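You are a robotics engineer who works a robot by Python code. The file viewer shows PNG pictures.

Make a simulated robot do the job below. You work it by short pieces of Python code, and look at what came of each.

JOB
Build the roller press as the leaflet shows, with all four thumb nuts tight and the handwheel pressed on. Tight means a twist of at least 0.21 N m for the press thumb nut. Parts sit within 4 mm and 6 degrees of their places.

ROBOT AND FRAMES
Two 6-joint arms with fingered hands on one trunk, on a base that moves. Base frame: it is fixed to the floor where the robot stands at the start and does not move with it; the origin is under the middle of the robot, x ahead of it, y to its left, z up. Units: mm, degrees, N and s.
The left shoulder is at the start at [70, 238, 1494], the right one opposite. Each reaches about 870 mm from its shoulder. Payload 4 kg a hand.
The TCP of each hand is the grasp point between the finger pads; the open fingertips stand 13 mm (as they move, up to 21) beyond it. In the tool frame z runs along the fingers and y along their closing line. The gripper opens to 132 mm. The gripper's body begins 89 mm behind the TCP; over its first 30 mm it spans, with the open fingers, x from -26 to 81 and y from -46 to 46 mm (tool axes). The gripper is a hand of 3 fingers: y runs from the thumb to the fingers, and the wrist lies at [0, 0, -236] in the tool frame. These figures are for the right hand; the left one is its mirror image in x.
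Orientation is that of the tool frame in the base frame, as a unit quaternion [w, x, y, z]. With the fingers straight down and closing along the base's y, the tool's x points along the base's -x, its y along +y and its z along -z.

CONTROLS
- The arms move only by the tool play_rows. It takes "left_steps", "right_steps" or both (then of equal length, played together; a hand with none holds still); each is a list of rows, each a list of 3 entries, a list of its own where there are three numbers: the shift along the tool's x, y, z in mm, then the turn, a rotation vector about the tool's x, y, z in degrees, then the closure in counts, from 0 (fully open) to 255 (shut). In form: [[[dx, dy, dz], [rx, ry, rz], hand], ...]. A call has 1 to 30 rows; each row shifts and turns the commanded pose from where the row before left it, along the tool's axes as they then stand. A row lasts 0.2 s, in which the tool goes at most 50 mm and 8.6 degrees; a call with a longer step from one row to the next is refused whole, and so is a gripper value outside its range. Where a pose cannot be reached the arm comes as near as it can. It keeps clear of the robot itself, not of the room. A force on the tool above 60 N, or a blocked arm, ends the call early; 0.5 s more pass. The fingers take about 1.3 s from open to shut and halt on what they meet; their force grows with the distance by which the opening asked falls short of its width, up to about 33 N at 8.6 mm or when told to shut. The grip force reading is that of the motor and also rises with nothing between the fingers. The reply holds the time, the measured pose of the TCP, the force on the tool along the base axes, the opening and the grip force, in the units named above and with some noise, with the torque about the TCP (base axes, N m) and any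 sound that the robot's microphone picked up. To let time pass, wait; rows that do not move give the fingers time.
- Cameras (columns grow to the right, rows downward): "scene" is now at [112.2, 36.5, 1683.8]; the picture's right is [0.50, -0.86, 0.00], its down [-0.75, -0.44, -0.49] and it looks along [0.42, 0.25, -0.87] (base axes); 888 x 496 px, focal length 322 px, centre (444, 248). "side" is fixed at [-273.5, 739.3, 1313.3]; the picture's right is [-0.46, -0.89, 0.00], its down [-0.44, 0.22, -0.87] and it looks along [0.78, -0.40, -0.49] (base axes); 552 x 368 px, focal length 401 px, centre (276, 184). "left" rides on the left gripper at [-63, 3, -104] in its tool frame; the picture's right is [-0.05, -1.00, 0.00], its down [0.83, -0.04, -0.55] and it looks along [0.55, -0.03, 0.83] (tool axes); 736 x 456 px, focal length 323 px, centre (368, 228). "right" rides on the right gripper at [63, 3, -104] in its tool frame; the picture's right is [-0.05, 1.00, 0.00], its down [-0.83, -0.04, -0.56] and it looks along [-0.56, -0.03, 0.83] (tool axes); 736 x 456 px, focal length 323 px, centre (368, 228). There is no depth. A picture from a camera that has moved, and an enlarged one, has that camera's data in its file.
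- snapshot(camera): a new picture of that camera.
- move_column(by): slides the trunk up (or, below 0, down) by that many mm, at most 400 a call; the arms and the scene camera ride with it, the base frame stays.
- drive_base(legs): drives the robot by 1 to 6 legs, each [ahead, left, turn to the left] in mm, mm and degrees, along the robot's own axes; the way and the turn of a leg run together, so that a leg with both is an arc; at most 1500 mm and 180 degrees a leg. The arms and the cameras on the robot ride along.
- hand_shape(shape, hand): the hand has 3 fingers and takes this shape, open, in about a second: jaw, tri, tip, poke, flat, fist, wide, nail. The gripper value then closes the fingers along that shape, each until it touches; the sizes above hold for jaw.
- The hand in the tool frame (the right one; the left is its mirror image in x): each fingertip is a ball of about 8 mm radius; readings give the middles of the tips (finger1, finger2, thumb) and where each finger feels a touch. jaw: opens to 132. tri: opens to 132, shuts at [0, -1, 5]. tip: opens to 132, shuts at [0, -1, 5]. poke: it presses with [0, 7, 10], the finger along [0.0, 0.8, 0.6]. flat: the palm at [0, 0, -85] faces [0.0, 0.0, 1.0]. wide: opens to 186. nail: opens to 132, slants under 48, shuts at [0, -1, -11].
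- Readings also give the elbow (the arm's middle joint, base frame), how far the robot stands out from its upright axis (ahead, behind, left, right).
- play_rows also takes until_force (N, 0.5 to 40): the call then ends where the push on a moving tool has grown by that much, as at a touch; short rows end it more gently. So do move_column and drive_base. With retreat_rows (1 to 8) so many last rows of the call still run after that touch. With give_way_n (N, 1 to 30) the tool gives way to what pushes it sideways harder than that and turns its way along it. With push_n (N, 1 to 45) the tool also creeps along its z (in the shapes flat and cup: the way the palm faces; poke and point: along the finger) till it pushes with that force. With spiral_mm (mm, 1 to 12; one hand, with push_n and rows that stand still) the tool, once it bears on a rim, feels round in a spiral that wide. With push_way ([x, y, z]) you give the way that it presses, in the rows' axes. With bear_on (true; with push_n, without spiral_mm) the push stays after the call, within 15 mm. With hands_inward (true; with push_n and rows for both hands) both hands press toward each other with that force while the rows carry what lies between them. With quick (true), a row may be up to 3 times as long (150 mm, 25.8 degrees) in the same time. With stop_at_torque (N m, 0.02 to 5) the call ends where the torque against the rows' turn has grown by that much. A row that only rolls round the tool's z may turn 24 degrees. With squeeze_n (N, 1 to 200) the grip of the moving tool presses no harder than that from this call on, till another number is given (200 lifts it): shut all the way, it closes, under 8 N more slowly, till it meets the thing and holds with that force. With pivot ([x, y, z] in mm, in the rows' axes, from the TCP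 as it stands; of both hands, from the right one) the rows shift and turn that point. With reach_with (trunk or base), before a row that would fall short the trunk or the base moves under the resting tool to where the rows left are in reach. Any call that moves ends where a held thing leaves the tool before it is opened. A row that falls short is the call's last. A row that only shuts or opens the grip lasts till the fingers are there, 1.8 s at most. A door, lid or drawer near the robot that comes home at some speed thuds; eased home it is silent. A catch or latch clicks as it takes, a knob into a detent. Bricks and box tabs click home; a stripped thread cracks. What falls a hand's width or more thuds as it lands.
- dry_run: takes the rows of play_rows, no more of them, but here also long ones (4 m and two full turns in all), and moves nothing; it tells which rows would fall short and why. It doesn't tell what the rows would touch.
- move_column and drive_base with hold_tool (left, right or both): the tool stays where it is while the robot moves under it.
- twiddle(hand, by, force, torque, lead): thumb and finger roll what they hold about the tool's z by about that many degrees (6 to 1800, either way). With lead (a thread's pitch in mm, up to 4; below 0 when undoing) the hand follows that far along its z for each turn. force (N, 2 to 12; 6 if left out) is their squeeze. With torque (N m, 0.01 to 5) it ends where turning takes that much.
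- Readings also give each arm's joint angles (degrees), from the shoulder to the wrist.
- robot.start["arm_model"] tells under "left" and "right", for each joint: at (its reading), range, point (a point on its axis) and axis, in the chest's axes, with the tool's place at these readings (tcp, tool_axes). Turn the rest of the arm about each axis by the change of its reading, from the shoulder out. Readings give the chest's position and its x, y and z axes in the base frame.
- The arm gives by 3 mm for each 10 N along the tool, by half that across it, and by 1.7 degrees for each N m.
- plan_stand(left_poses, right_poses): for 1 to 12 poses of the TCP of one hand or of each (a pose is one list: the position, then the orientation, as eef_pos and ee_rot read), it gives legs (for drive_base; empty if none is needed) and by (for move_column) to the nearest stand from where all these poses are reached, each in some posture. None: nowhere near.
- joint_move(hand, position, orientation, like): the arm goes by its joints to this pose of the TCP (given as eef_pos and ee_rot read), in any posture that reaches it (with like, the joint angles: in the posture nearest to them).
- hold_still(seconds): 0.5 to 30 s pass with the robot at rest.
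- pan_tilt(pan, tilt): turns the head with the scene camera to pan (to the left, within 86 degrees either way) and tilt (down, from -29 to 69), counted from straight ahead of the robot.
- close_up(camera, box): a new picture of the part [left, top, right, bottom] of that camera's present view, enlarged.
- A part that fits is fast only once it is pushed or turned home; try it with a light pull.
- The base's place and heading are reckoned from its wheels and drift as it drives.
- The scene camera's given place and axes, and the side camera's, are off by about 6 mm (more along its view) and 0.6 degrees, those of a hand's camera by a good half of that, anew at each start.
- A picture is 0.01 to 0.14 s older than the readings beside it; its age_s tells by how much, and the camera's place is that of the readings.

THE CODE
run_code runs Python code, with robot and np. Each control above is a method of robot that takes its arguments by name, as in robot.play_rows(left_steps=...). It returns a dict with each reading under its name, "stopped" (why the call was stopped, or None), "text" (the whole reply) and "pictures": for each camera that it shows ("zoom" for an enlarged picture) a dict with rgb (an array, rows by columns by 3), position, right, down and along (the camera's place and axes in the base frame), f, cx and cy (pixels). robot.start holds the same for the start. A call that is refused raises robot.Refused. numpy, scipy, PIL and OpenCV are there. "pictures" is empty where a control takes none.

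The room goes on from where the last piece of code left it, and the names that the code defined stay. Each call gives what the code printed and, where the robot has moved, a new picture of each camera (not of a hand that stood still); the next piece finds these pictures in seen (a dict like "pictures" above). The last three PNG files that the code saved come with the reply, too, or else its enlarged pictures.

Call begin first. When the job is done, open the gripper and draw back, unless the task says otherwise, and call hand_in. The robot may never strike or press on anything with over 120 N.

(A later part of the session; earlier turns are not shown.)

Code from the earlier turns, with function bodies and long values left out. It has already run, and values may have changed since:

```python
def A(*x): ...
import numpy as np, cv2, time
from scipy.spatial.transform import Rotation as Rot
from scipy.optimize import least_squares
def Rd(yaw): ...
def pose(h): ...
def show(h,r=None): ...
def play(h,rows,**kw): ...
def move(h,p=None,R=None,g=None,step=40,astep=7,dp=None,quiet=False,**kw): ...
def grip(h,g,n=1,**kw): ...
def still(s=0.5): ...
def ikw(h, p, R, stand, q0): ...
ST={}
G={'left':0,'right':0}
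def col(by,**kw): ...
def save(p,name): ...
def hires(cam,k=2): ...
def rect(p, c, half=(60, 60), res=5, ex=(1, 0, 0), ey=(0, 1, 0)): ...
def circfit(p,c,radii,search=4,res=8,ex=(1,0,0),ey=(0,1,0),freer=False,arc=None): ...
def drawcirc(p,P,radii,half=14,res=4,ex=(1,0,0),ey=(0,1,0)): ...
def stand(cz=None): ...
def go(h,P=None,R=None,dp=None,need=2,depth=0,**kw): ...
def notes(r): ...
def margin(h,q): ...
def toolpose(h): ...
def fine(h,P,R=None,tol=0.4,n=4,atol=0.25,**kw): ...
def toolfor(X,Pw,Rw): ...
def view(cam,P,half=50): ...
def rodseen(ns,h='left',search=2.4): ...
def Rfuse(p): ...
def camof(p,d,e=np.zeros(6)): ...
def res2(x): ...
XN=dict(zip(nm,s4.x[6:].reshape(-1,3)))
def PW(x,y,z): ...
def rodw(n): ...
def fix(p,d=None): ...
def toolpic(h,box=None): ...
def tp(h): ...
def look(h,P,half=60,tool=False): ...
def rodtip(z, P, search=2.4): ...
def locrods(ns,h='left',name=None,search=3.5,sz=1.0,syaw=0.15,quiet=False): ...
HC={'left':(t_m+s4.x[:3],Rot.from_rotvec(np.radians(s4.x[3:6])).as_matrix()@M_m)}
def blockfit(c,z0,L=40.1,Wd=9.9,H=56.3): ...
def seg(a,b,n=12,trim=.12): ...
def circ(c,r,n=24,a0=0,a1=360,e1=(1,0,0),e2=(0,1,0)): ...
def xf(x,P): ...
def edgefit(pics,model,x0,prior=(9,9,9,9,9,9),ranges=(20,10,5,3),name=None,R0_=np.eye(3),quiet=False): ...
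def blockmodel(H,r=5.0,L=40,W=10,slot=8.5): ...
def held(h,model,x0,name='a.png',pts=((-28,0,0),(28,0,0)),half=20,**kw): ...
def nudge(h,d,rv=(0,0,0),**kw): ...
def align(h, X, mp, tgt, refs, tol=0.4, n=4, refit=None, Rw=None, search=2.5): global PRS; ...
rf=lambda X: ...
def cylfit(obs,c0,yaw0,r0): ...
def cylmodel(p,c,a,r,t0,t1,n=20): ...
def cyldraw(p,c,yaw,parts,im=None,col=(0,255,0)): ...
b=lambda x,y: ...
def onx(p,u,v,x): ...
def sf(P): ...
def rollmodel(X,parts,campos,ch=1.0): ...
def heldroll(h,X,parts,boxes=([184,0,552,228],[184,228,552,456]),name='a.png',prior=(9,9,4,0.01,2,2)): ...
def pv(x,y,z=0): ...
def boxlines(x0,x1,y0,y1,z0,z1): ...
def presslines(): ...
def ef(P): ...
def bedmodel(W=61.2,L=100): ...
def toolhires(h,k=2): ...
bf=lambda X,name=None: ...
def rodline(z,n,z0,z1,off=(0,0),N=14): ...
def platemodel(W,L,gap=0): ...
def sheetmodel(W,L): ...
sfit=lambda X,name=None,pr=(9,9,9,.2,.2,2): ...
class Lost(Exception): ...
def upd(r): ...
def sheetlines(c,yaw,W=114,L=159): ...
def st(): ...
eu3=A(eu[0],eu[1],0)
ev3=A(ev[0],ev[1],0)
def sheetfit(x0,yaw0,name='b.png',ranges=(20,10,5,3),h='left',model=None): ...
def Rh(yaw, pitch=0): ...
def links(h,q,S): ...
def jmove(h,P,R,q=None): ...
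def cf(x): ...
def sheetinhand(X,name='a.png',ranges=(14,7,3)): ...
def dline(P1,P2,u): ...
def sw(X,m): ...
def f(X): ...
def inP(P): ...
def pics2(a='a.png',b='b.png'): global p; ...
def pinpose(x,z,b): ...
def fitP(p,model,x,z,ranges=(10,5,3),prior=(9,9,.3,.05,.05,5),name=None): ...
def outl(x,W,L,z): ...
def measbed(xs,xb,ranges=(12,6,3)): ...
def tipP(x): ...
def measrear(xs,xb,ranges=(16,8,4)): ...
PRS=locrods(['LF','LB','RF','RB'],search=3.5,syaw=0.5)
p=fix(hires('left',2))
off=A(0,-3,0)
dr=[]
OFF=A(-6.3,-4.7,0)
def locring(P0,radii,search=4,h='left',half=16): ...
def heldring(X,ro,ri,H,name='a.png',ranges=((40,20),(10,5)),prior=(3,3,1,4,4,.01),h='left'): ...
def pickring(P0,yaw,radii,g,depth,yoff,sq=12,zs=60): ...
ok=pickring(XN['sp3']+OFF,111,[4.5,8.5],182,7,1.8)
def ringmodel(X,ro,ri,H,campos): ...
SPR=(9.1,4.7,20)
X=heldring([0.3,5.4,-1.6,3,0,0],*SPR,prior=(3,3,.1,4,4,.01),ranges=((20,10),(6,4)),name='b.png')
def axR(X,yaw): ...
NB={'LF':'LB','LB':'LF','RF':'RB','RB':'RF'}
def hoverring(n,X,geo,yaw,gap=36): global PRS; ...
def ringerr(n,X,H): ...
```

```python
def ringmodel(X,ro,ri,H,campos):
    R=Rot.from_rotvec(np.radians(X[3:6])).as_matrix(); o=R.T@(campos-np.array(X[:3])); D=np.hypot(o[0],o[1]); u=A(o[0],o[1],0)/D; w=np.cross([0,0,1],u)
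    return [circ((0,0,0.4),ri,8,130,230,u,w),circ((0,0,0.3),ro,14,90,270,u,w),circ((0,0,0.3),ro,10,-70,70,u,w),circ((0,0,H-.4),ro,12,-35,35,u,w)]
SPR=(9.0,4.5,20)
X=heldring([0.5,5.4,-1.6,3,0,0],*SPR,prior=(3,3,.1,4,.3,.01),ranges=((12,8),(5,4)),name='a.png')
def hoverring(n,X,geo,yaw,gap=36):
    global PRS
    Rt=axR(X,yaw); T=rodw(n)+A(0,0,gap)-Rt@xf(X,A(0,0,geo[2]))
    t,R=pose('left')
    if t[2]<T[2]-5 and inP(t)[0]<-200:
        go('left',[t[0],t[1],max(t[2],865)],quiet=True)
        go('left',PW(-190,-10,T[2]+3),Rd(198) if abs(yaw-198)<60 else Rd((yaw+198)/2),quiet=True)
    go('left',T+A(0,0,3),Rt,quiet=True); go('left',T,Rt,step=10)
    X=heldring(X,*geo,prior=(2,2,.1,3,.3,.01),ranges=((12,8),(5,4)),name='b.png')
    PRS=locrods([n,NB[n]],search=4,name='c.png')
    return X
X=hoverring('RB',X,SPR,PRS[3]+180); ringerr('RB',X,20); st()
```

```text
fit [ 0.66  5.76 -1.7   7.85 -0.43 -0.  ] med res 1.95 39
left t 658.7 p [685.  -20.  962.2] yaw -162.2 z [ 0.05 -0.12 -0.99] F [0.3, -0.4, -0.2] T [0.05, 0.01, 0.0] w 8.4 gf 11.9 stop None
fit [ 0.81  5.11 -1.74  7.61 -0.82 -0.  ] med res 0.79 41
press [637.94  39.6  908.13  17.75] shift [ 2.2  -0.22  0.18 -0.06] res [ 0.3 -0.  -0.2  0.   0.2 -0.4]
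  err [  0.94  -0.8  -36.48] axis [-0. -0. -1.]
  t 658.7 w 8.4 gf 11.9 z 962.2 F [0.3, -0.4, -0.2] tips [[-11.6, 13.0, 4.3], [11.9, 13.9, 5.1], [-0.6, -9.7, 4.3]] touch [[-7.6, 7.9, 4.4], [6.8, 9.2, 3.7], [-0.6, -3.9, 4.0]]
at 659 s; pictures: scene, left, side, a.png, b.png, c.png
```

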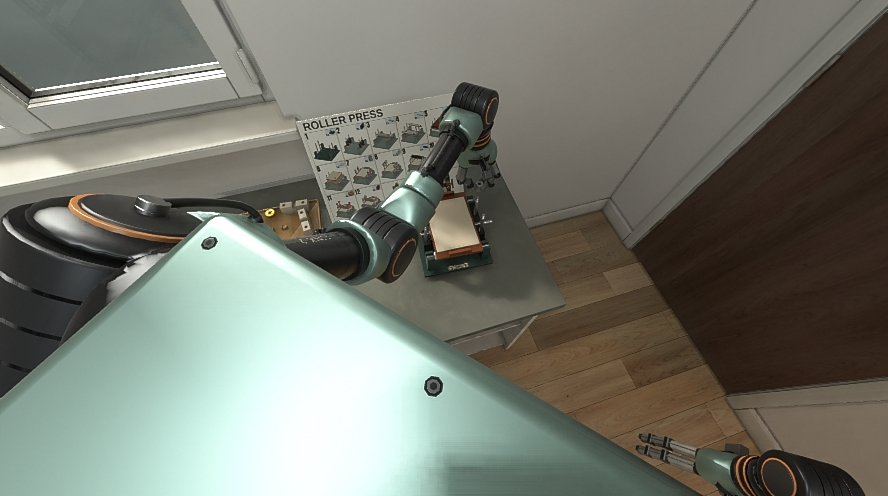

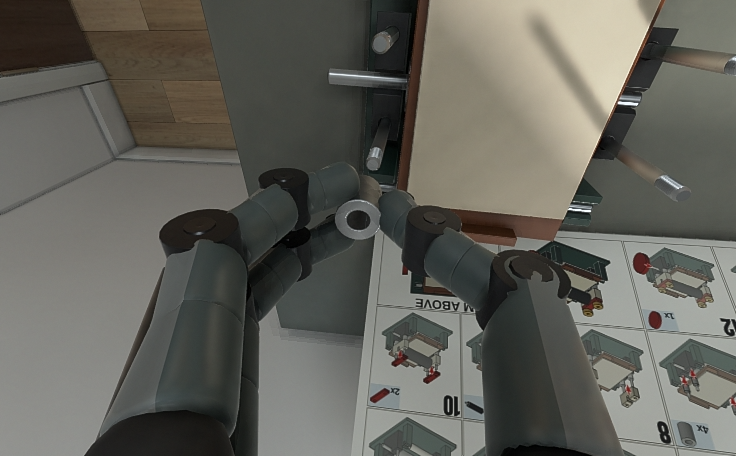

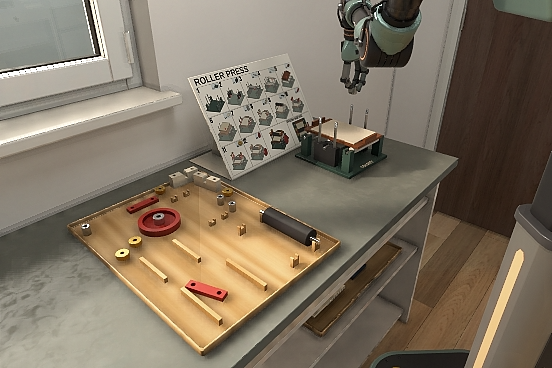

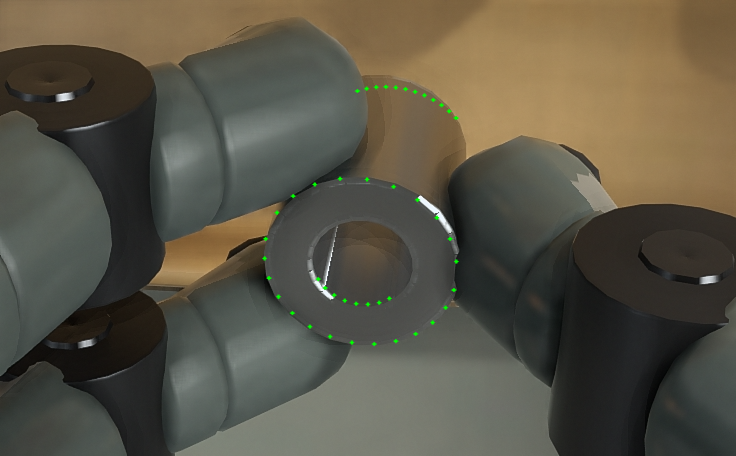

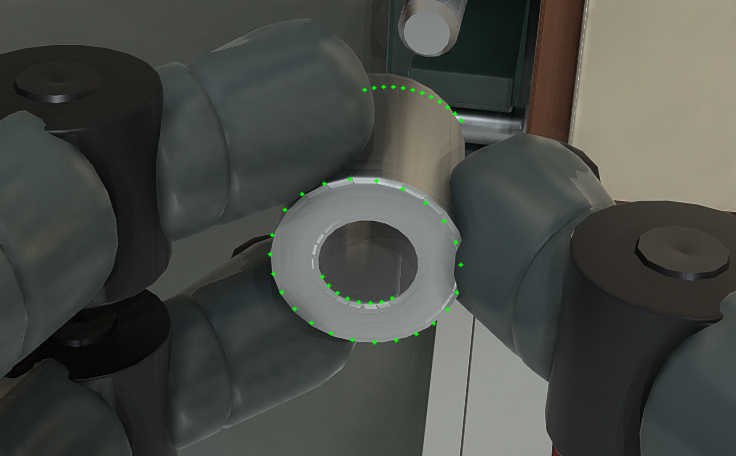

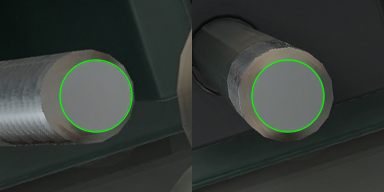

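```python
def ringmodel(X,ro,ri,H,campos):
    R=Rot.from_rotvec(np.radians(X[3:6])).as_matrix(); o=R.T@(campos-np.array(X[:3])); D=np.hypot(o[0],o[1]); u=A(o[0],o[1],0)/D; w=np.cross([0,0,1],u)
    if w[1]>0: w=-w
    ca=ro/D; v=ro*(ca*u+np.sqrt(1-ca*ca)*w)
    return [circ((0,0,0.3),ro,14,110,270,u,w),circ((0,0,0.3),ro,10,-70,60,u,w),circ((0,0,H-.4),ro,14,-5,65,u,w),seg(v+[0,0,H*.7],v+[0,0,H*.95],4,0)]
for H_ in (21,22,23):
    X=heldring([0.5,5.1,-1.6,3,0,0],9.0,4.5,H_,prior=(3,3,.1,4,3,.01),ranges=((20,10),(5,4)),name='a.png' if H_==22 else None)
```

```text
fit [ 0.84  4.96 -1.65  2.37 -4.07 -0.  ] med res 0.64 42
fit [ 0.8   4.93 -1.64  2.34 -2.16 -0.  ] med res 0.96 42
fit [ 0.79  4.88 -1.63  2.07 -0.62  0.  ] med res 0.57 42
at 659 s; pictures: a.png
```

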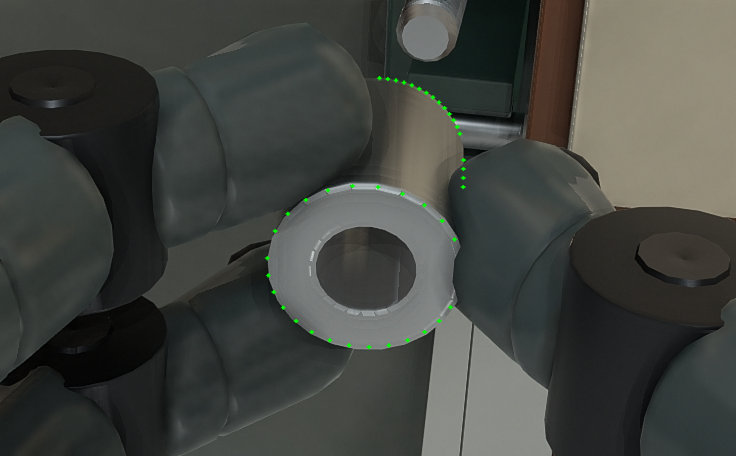

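```python
SPR=(9.0,4.5,22.5)
X=heldring([0.8,4.9,-1.6,2.2,-1.3,0],*SPR,prior=(3,3,.1,3,1,.01),ranges=((8,5),),name=None)
def alignring(n,X,H,refs,tol=0.5,k=3,sz=1.0):
    global PRS
    for i in range(k+1):
        PRS=locrods(refs,search=3,quiet=True,sz=sz,name='c.png'); e=ringerr(n,X,H)
        if np.hypot(e[0],e[1])<tol or i==k: return e
        nudge('left',[e[0],e[1],0])
X=hoverring('RB',X,SPR,PRS[3]+180)
e=alignring('RB',X,SPR[2],['RB','RF'])
col(e[2]+3.5,until_force=3)
e=alignring('RB',X,SPR[2],['RF'],sz=.3,tol=.5)
save(look('left',rodw('RB'),40),'a.png')
```

```text
fit [ 0.81  4.93 -1.62  2.19 -1.38 -0.  ] med res 0.52 42
left t 660.3 p [685.4 -20.2 963.3] yaw -162.1 z [ 0.03 -0.03 -1.  ] F [-0.2, -0.3, -0.1] T [-0.01, 0.03, 0.01] w 8.8 gf 11.8 stop None
fit [ 0.82  4.83 -1.64  1.95 -1.12  0.  ] med res 0.78 42
press [636.52  40.01 908.65  17.8 ] shift [-1.42  0.41  0.52  0.05] res [-0.2 -0.1  0.2  0.1  0.5  0.3]
  err [ -0.87  -0.14 -34.04] axis [-0. -0. -1.]
  err [ -0.72   0.01 -34.2 ] axis [-0. -0. -1.]
  err [  0.22   0.48 -34.18] axis [-0.   -0.01 -1.  ]
  err [  0.32   0.68 -33.16] axis [-0. -0. -1.]
  err [-0.58  0.8  -3.18] axis [ 0.   -0.01 -1.  ]
  err [ 0.09 -0.26 -4.78] axis [ 0.   -0.01 -1.  ]
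at 664 s; pictures: scene, right, left, side, b.png, c.png, a.png
```

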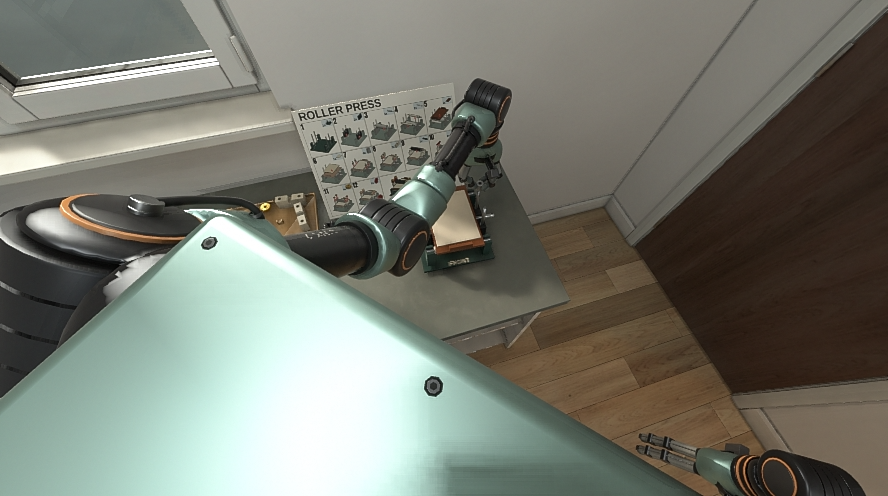

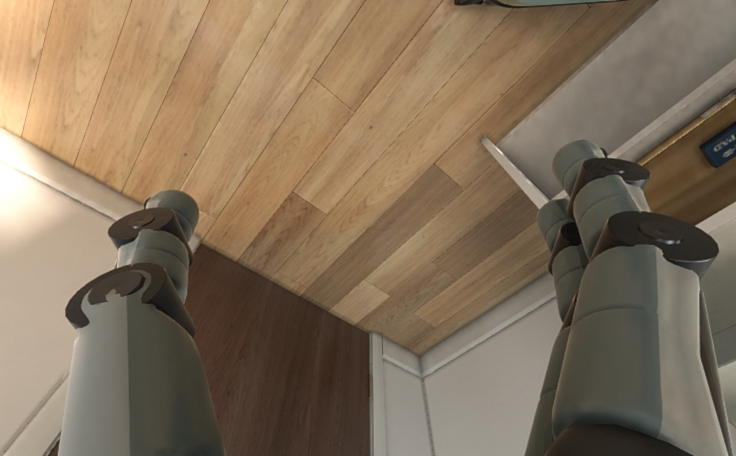

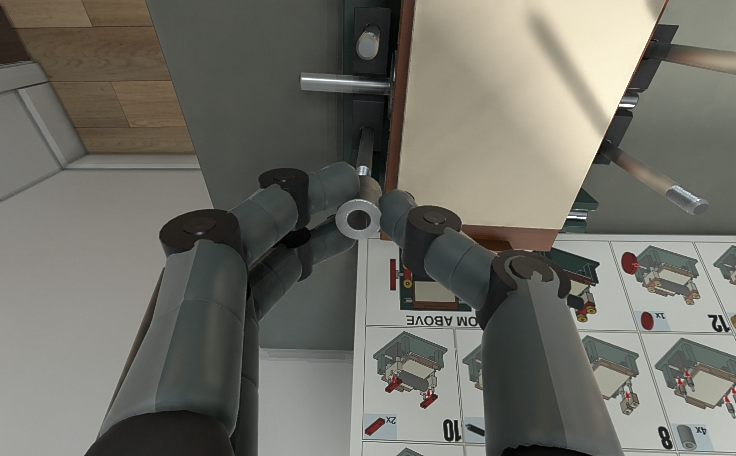

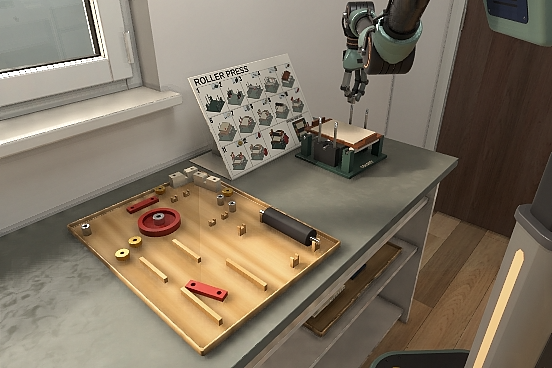

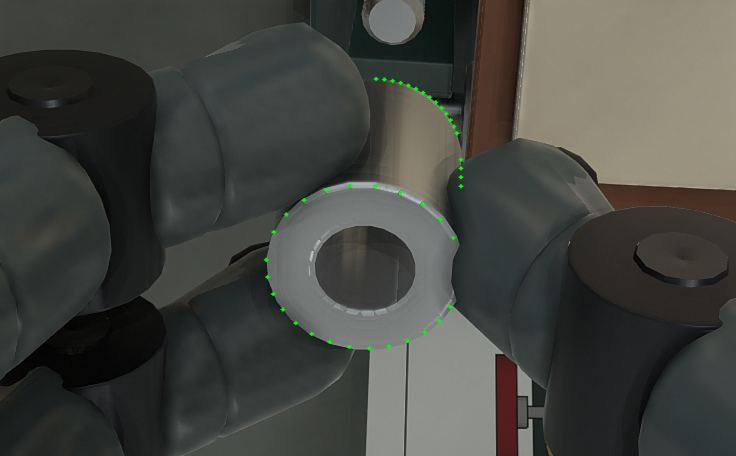

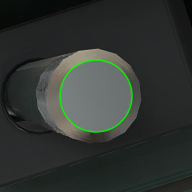

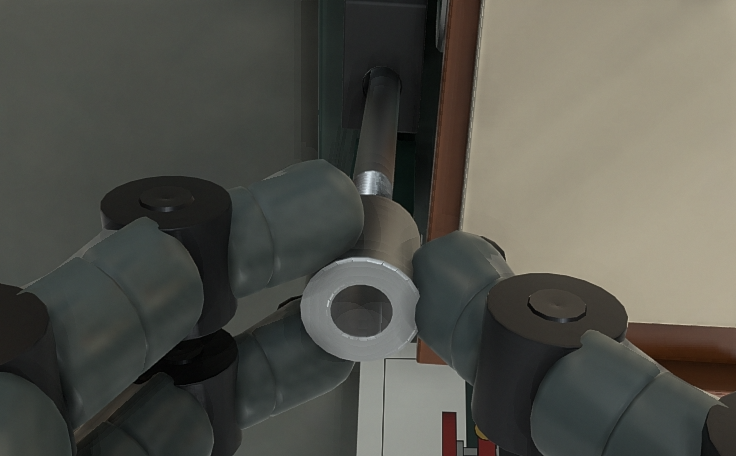

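```python
r=col(-22,until_force=3); st()
if not r['stopped']:
    r=col(869.5-inP(pose('left')[0])[2],until_force=4); st()
print(inP(pose('left')[0])); save(look('left',PW(77,28,860),50),'a.png')
```

```text
t 666.5 w 8.9 gf 12.1 z 912.1 F [0.4, -0.6, 0.2] tips [[-11.6, 13.0, 4.3], [12.6, 13.4, 4.0], [-0.6, -9.7, 4.3]] touch [[-8.0, 8.0, 3.8], [6.7, 9.4, 4.2], [0.1, -4.3, 4.0]]
  t 669.9 w 8.8 gf 11.7 z 867.8 F [2.4, -0.9, -0.2] tips [[-11.6, 13.0, 4.3], [12.6, 13.4, 4.0], [-0.6, -9.7, 4.3]] touch [[-8.5, 8.6, 3.9], [6.8, 10.4, 4.2], [-0.4, -3.1, 3.6]]
[ 72.73  27.02 868.34]
at 670 s; pictures: scene, right, left, side, a.png
```

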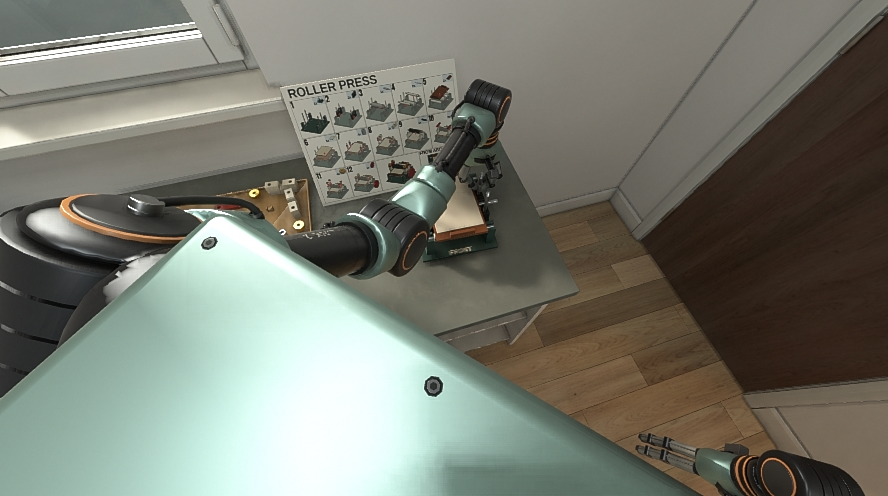

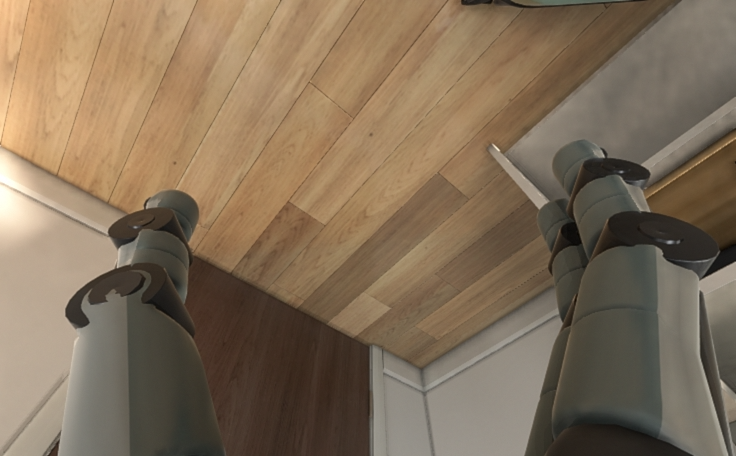

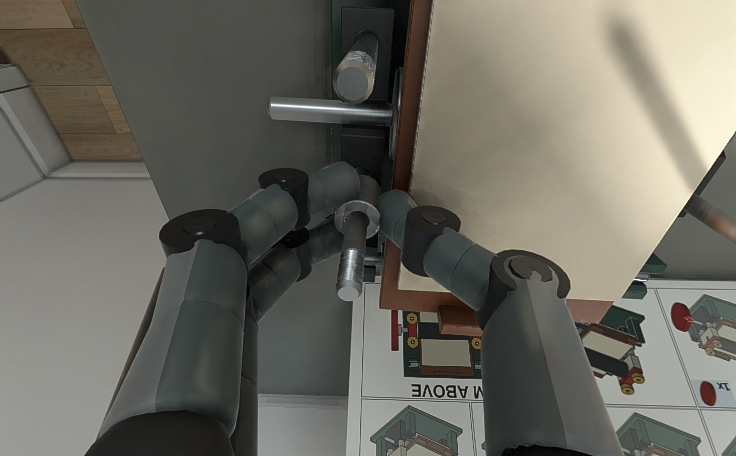

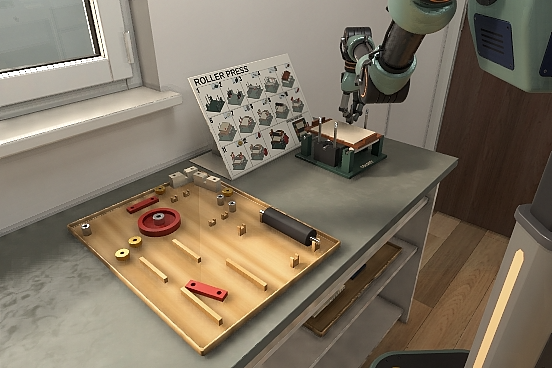

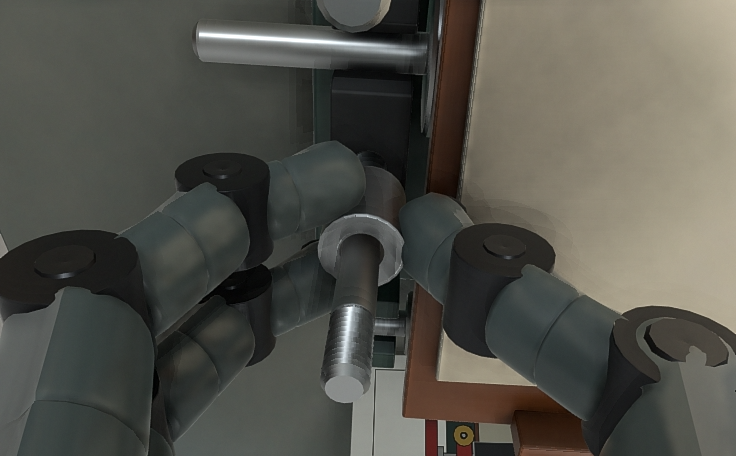

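```python
def releasering(up=75):
    col(1.0)
    grip('left',195); save(look('left',pose('left')[0]+A(0,0,-15),50),'d.png')
    col(up,until_force=6); show('left')
releasering()
def totray(P,yaw):
    go('left',PW(-190,-10,950),Rd((yaw+198)/2),quiet=True)
    go('left',[P[0],P[1],870],Rd(yaw),quiet=True)
save(look('left',PW(77,28,850),50),'a.png')
totray(XN['sp2']+OFF,156)
ok=pickring(XN['sp2']+OFF,156,[4.5,8.6],182,7,4.0)
if ok:
    zt=pose('left')[0][2]-788.6
    move('left',dp=[0,0,40],step=10); st()
    X=heldring([0.6,5,zt,2,-1,0],*SPR,prior=(3,3,.1,3,1,.01),ranges=((30,15),(8,5)),name='b.png')
```

```text
left t 671.6 p [684.4 -20.2 869.1] yaw -162.3 z [ 0.03 -0.03 -1.  ] F [-0.2, -0.3, 0.1] T [0.02, -0.05, 0.01] w 32.5 gf 0.0 stop None
left t 677.0 p [685.  -19.7 944.4] yaw -162.3 z [ 0.03 -0.03 -1.  ] F [-0.1, -0.2, 0.4] T [-0.03, 0.04, 0.0] w 31.7 gf 0.0 stop None
  trunk -> 1460 margin 15
left t 684.3 p [507.9 456.7 850.2] yaw 156.1 z [ 0. -0. -1.] F [-0.3, 0.1, 0.3] T [-0.02, 0.01, 0.0] w 37.3 gf 0.0 stop None
ring [506.28 455.89 788.58] [-1.04 -0.94  0.  ]
left t 685.3 p [509.7 464.2 808.4] yaw 156.0 z [ 0. -0. -1.] F [1.0, 0.3, 0.3] T [0.01, -0.01, 0.02] w 37.6 gf 0.1 stop None
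left fine 2 at [507.6 459.6 811.7] err [-0.31  0.06  1.12] aerr 0.10 F [0.7, -0.1, -0.3]
err [0.06 1.37 0.  ]
  t 691.3 w 8.8 gf 12.1 z 786.8 F [0.8, 0.0, -0.9] tips [[-11.6, 6.9, 5.1], [11.2, 11.7, 5.0], [0.0, -13.2, 3.1]] touch [[-5.6, 5.8, 5.4], [6.5, 9.3, 5.2], [2.1, -7.1, 4.4]]
left t 692.6 p [507.8 460.8 826.7] yaw 156.1 z [ 0.  0. -1.] F [-0.4, -0.3, -0.3] T [-0.02, -0.04, -0.02] w 8.8 gf 12.2 stop None
  t 692.6 w 8.8 gf 12.2 z 826.7 F [-0.4, -0.3, -0.3] tips [[-11.6, 6.9, 5.1], [11.2, 11.7, 5.0], [0.0, -13.2, 3.1]] touch [[-5.9, 5.7, 4.7], [6.9, 9.8, 5.3], [1.3, -7.0, 4.1]]
fit [ 2.04  2.25 -1.84  2.37 -1.77 -0.  ] med res 0.79 41
at 693 s; pictures: scene, right, left, side, a.png, c.png, b.png
```

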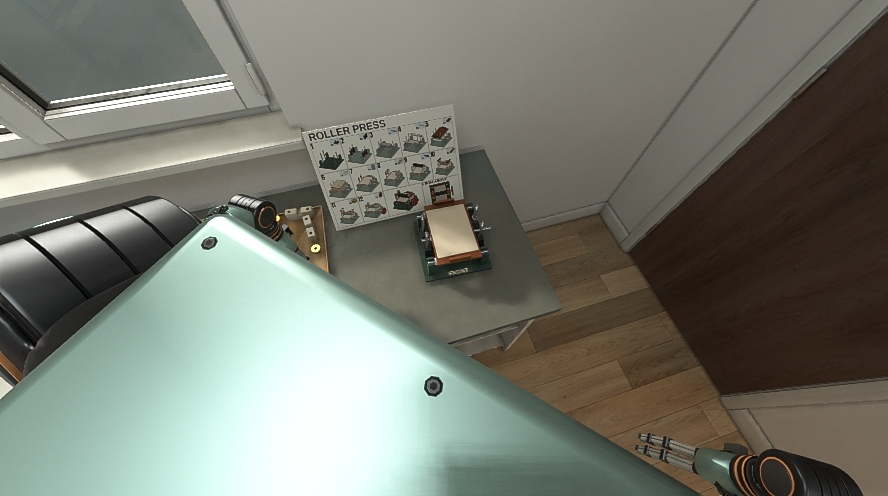

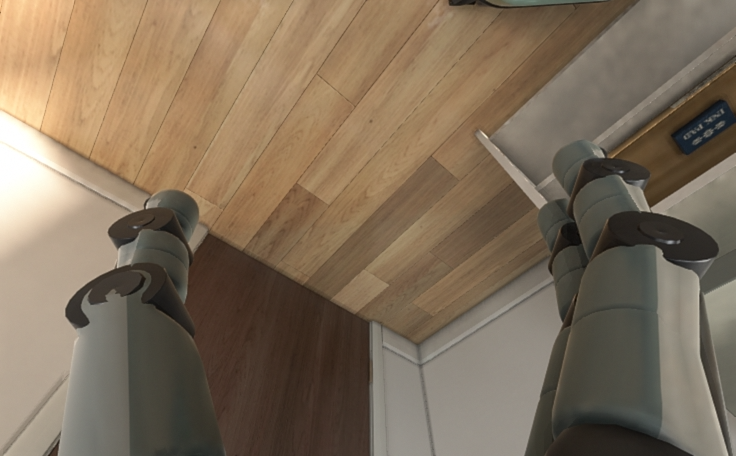

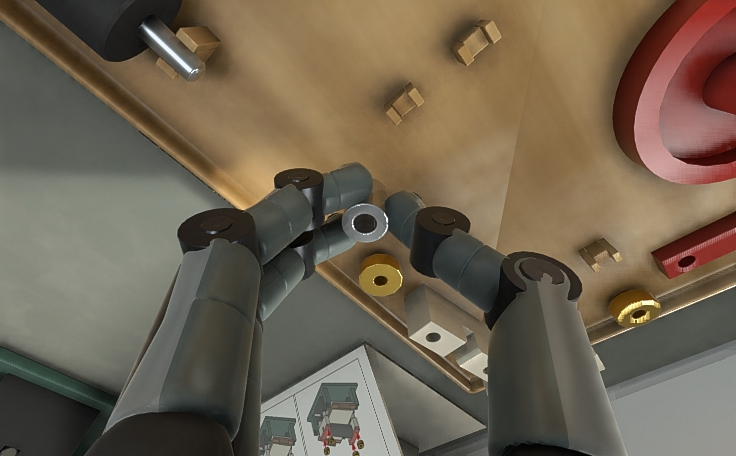

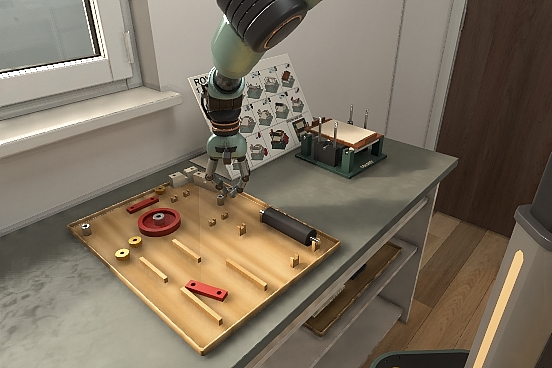

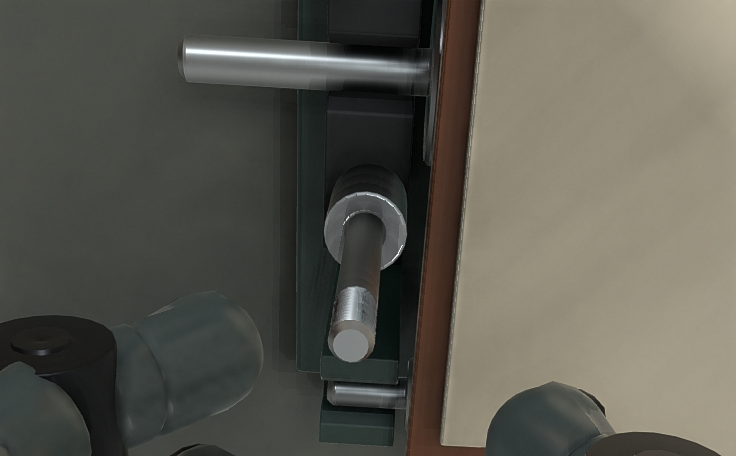

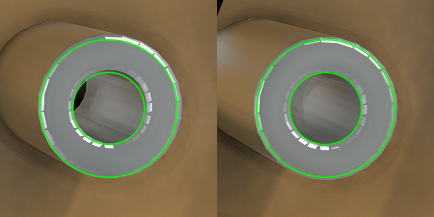

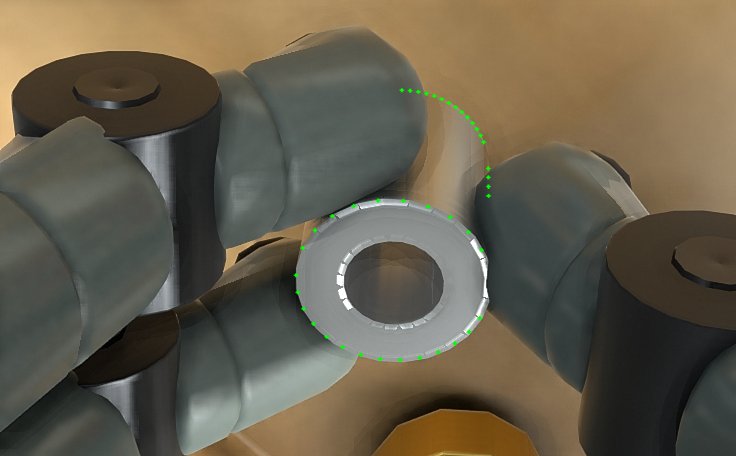

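```python
def placespacer(n,X,yaw):
    X=hoverring(n,X,SPR,yaw); st()
    e=alignring(n,X,SPR[2],[n,NB[n]],tol=.8,k=2)
    r=col(e[2]+3.5,until_force=3)
    if r['stopped']: return X,False
    X=heldring(X,*SPR,prior=(2,2,.1,3,.3,.01),ranges=((8,5),),name='b.png')
    e=alignring(n,X,SPR[2],[NB[n]],sz=.3,tol=.55)
    r=col(-22,until_force=3); st()
    if r['stopped']: return X,False
    r=col(870-inP(pose('left')[0])[2],until_force=4); st()
    save(look('left',rodw(n)-A(0,0,45),50),'a.png')
    return X,not r['stopped']
X,ok=placespacer('LB',X,PRS[3]+180); print(ok)
if ok: releasering(); save(look('left',PW(-77,28,850),50),'c.png')
```

```text
left t 697.5 p [635.7 123.7 964.3] yaw -162.1 z [ 0.04 -0.03 -1.  ] F [-0.2, 0.4, -0.5] T [-0.01, -0.01, 0.03] w 8.0 gf 8.6 stop None
fit [ 1.55  2.1  -1.9   2.61  0.36  0.  ] med res 0.79 42
press [635.45  40.51 908.29  17.78] shift [-1.32  0.09 -0.37  0.02] res [-0.1  0.1  0.1 -0.1 -0.4  0.1]
  t 697.5 w 8.0 gf 8.6 z 964.3 F [-0.2, 0.4, -0.5] tips [[-11.6, 6.9, 5.1], [11.2, 11.7, 5.0], [0.0, -13.3, 4.3]] touch [[-6.7, 5.9, 5.4], [6.9, 9.0, 5.6], [2.3, -7.2, 4.1]]
  err [  0.1   -0.11 -35.71] axis [ 0.04  0.01 -1.  ]
fit [ 1.47  2.22 -1.9   2.74  0.44  0.  ] med res 0.66 41
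  err [-0.33 -0.23 -5.02] axis [ 0.04  0.01 -1.  ]
  t 702.2 w 8.0 gf 8.2 z 911.8 F [-0.5, 0.5, 1.2] tips [[-11.6, 6.9, 5.1], [11.2, 11.7, 5.0], [0.0, -13.3, 4.3]] touch [[-5.9, 6.3, 4.9], [6.9, 9.7, 5.1], [2.1, -6.0, 3.5]]
  t 705.6 w 8.6 gf 8.2 z 868.2 F [1.1, 1.2, 0.4] tips [[-11.6, 6.9, 5.1], [11.2, 11.7, 5.0], [0.0, -12.5, 3.3]] touch [[-6.0, 7.0, 4.5], [6.9, 8.7, 5.5], [2.1, -6.1, 2.6]]
True
left t 707.3 p [636.5 123.1 868.5] yaw -162.1 z [ 0.04 -0.03 -1.  ] F [-0.1, -0.2, -0.4] T [-0.01, 0.04, 0.0] w 29.9 gf 0.0 stop None
left t 712.5 p [637.9 123.2 943.6] yaw -162.1 z [ 0.04 -0.03 -1.  ] F [-0.1, 0.6, 0.2] T [-0.01, 0.0, -0.01] w 30.0 gf 0.0 stop None
at 713 s; pictures: scene, right, left, side, a.png, d.png, c.png
```

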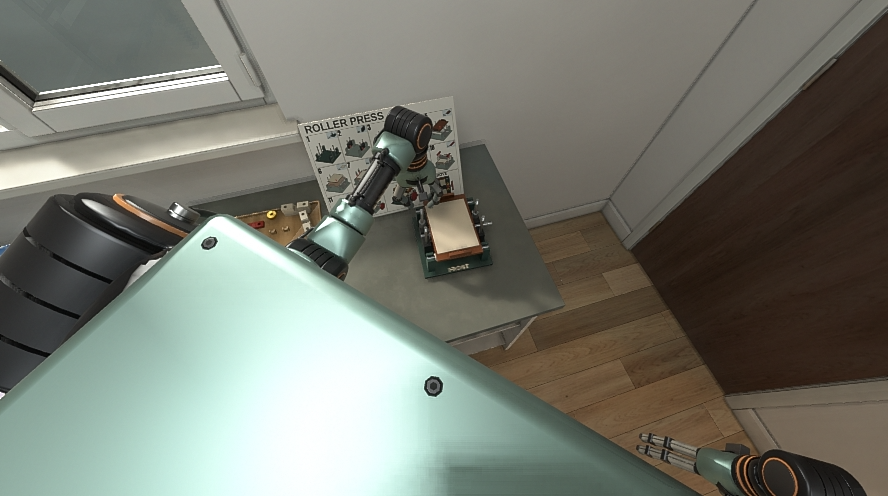

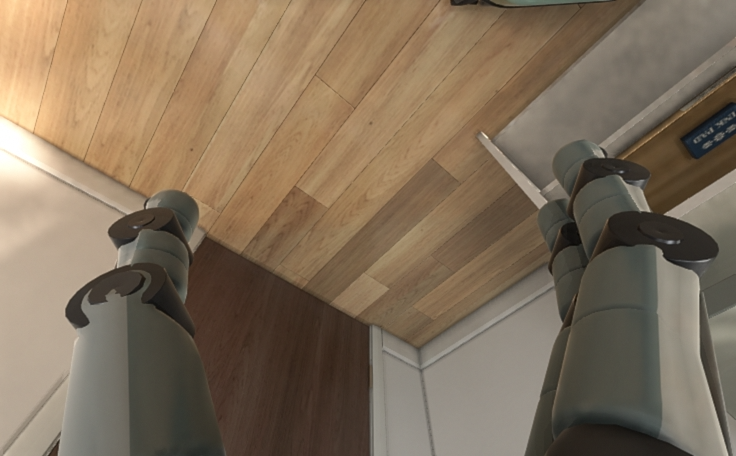

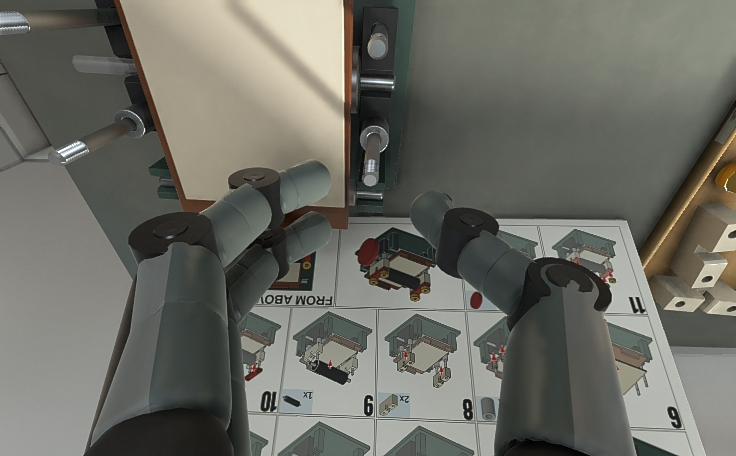

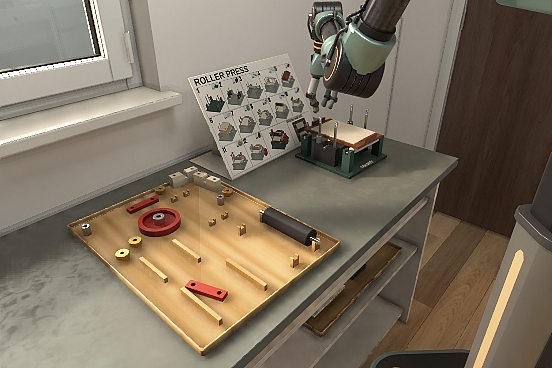

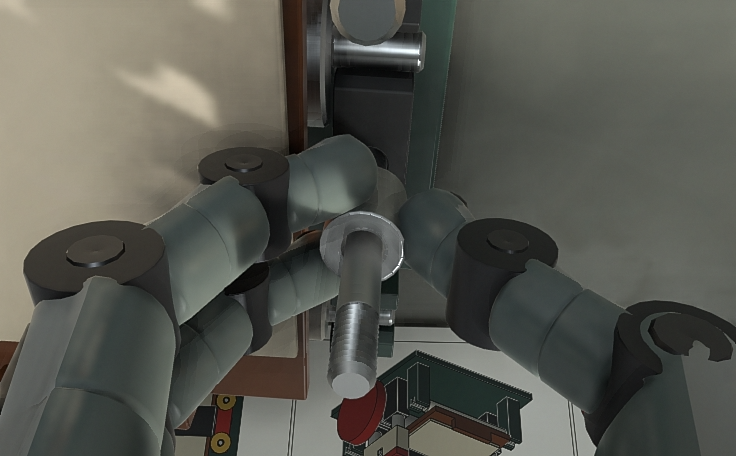

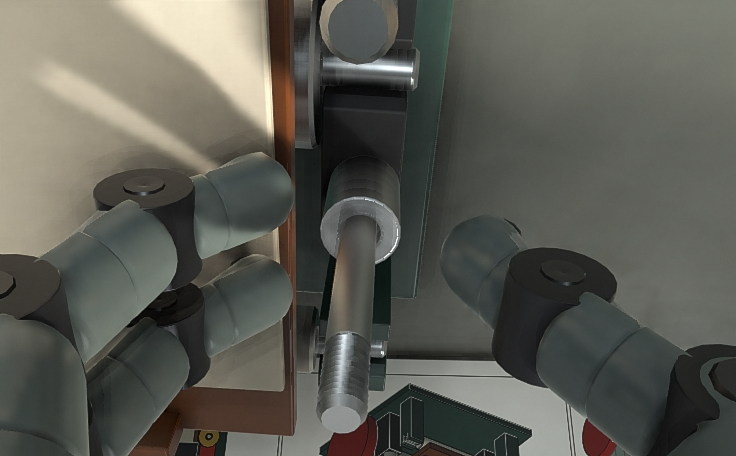

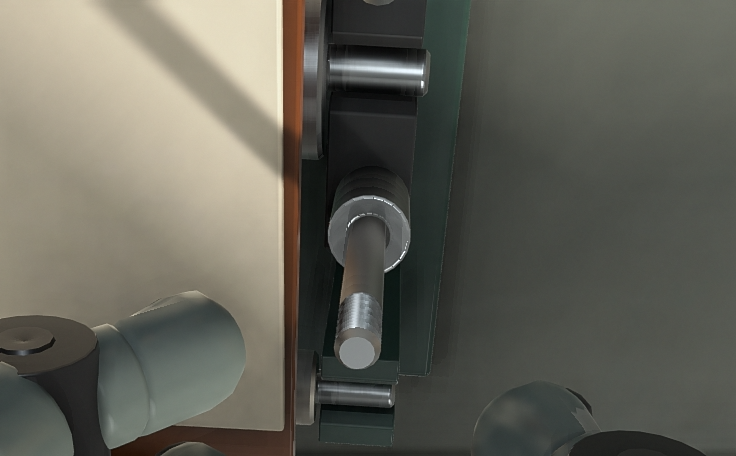

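```python
totray(XN['sp1']+OFF,150)
ok=pickring(XN['sp1']+OFF,150,[4.5,8.6],182,7,3.0)
if ok:
    zt=pose('left')[0][2]-788.6
    move('left',dp=[0,0,40],step=10); st()
    X=heldring([1,3.5,zt,2,-1,0],*SPR,prior=(3,3,.1,3,1,.01),ranges=((30,15),(8,5)),name='b.png')
    q,e=ikw('left',rodw('RF')+A(0,0,57),Rd(PRS[3]),stand(),[35,5,0,60,5,-100,130]); print(q,e,margin('left',q))
    q,e=ikw('left',rodw('LF')+A(0,0,57),Rd(PRS[3]),stand(),[35,5,0,60,5,-100,130]); print(q,e,margin('left',q))
```

```text
left t 716.6 p [549.7 473.  850.2] yaw 150.2 z [-0.  0. -1.] F [0.9, -0.3, -0.4] T [-0.01, -0.01, -0.01] w 35.6 gf 0.1 stop None
ring [549.5  472.02 788.59] [-0.05 -0.24  0.  ]
left t 718.2 p [552.4 476.8 811.4] yaw 149.6 z [-0. -0. -1.] F [-0.6, -0.1, 0.1] T [-0.01, 0.01, 0.0] w 35.7 gf 0.1 stop None
left fine 2 at [551.  474.9 808.4] err [-0.    0.28 -2.19] aerr 0.36 F [-0.1, -0.6, -0.2]
err [-0.33  0.62  0.  ]
  t 723.8 w 7.2 gf 11.7 z 784.6 F [-0.4, -1.0, 1.0] tips [[-12.3, 13.5, 4.6], [12.6, 11.0, 5.5], [0.1, -10.8, 3.9]] touch [[-6.7, 10.6, 5.1], [6.1, 9.0, 5.1], [-1.4, -4.1, 3.8]]
left t 724.9 p [552.7 476.  826. ] yaw 150.2 z [ 0.01 -0.   -1.  ] F [1.2, 0.3, -0.9] T [0.0, 0.02, 0.02] w 7.2 gf 12.5 stop None
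  t 724.9 w 7.2 gf 12.5 z 826.0 F [1.2, 0.3, -0.9] tips [[-12.3, 13.5, 4.6], [12.6, 11.0, 5.5], [0.1, -10.8, 3.9]] touch [[-7.0, 10.8, 4.4], [6.8, 9.5, 4.8], [-1.3, -3.6, 3.7]]
fit [-2.49  4.66 -3.94  2.32  0.2   0.  ] med res 0.66 42
[  32.73   -7.36    0.     72.81   -6.35 -105.74  135.53] 2.31679607018499e-12 2.5947490066790673
[  13.7    11.03    0.    100.95   11.86 -114.52  135.58] 3.739605898574334e-13 0.477014323834112
at 725 s; pictures: scene, right, left, side, c.png, b.png
```

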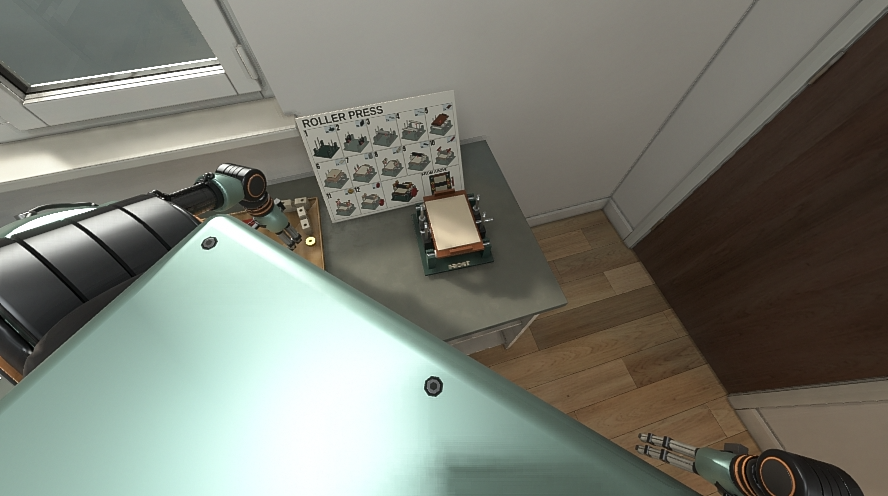

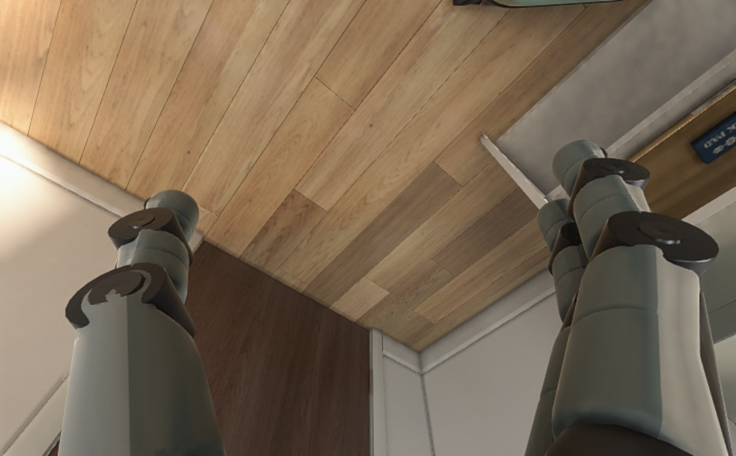

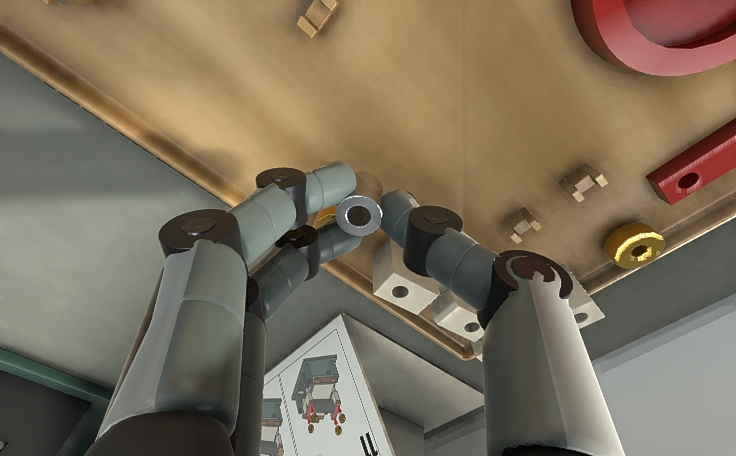

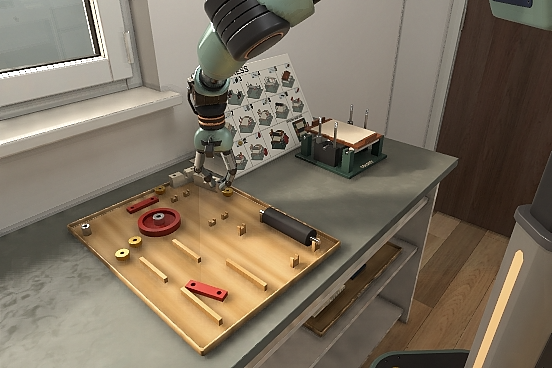

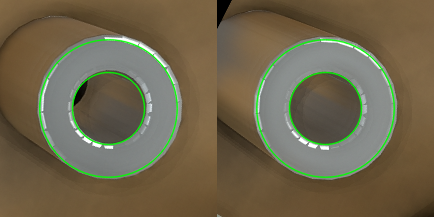

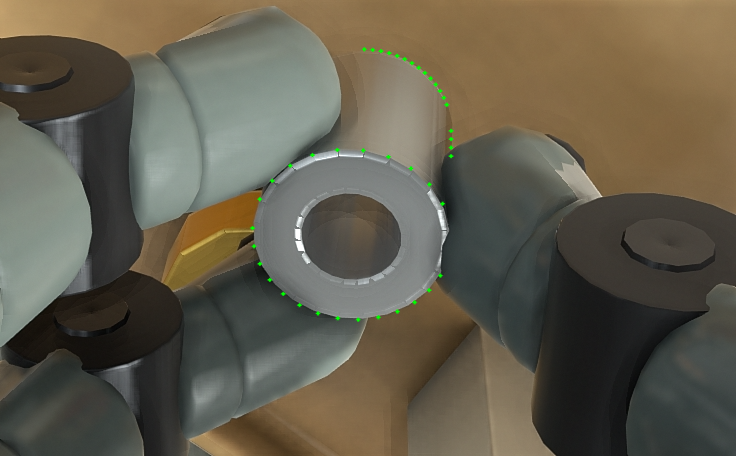

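```python
for z0 in (-4,-2.5,-1):
    x0=-2.49+(z0+3.94)*0.6
    heldring([x0,4.7,z0,2.3,0,0],*SPR,prior=(3,3,4,3,1,.01),ranges=((6,4,3),),name=None)
tt=[]
for i in range(4):
    still(.5); tt.append(ST['left_touch']); print(ST['left_eef_pos'],ST['left_fingertips'])
tt=np.mean(np.array(tt,float),0); print(tt)
so=least_squares(lambda c:np.linalg.norm(tt[:,:2]-c[:2],axis=1)-c[2],[0,4,9]); print(so.x)
```

```text
fit [-1.82  4.67 -2.78  2.94  0.14  0.  ] med res 0.10 42
fit [-1.83  4.68 -2.8   2.87  0.11  0.  ] med res 0.07 42
fit [-1.81  4.68 -2.76  2.9   0.09  0.  ] med res 0.07 42
[552.7, 476.3, 825.8] [[-12.3, 13.5, 4.6], [12.6, 11.0, 5.5], [0.1, -10.8, 3.9]]
[552.8, 476.2, 825.8] [[-12.3, 13.5, 4.6], [12.6, 11.0, 5.5], [0.1, -10.8, 3.9]]
[552.7, 476.2, 825.8] [[-12.3, 13.5, 4.6], [12.6, 11.0, 5.5], [0.1, -10.8, 3.9]]
[552.7, 476.2, 825.8] [[-12.3, 13.5, 4.6], [12.5, 9.3, 5.4], [0.1, -10.8, 3.9]]
[[-6.95 10.97  5.  ]
 [ 5.95  9.23  5.1 ]
 [-1.42 -4.2   3.95]]
[-1.27  4.45  8.65]
at 727 s; pictures: scene, side, 1437_zoom.png, 1438_zoom.png, 1439_zoom.png
```

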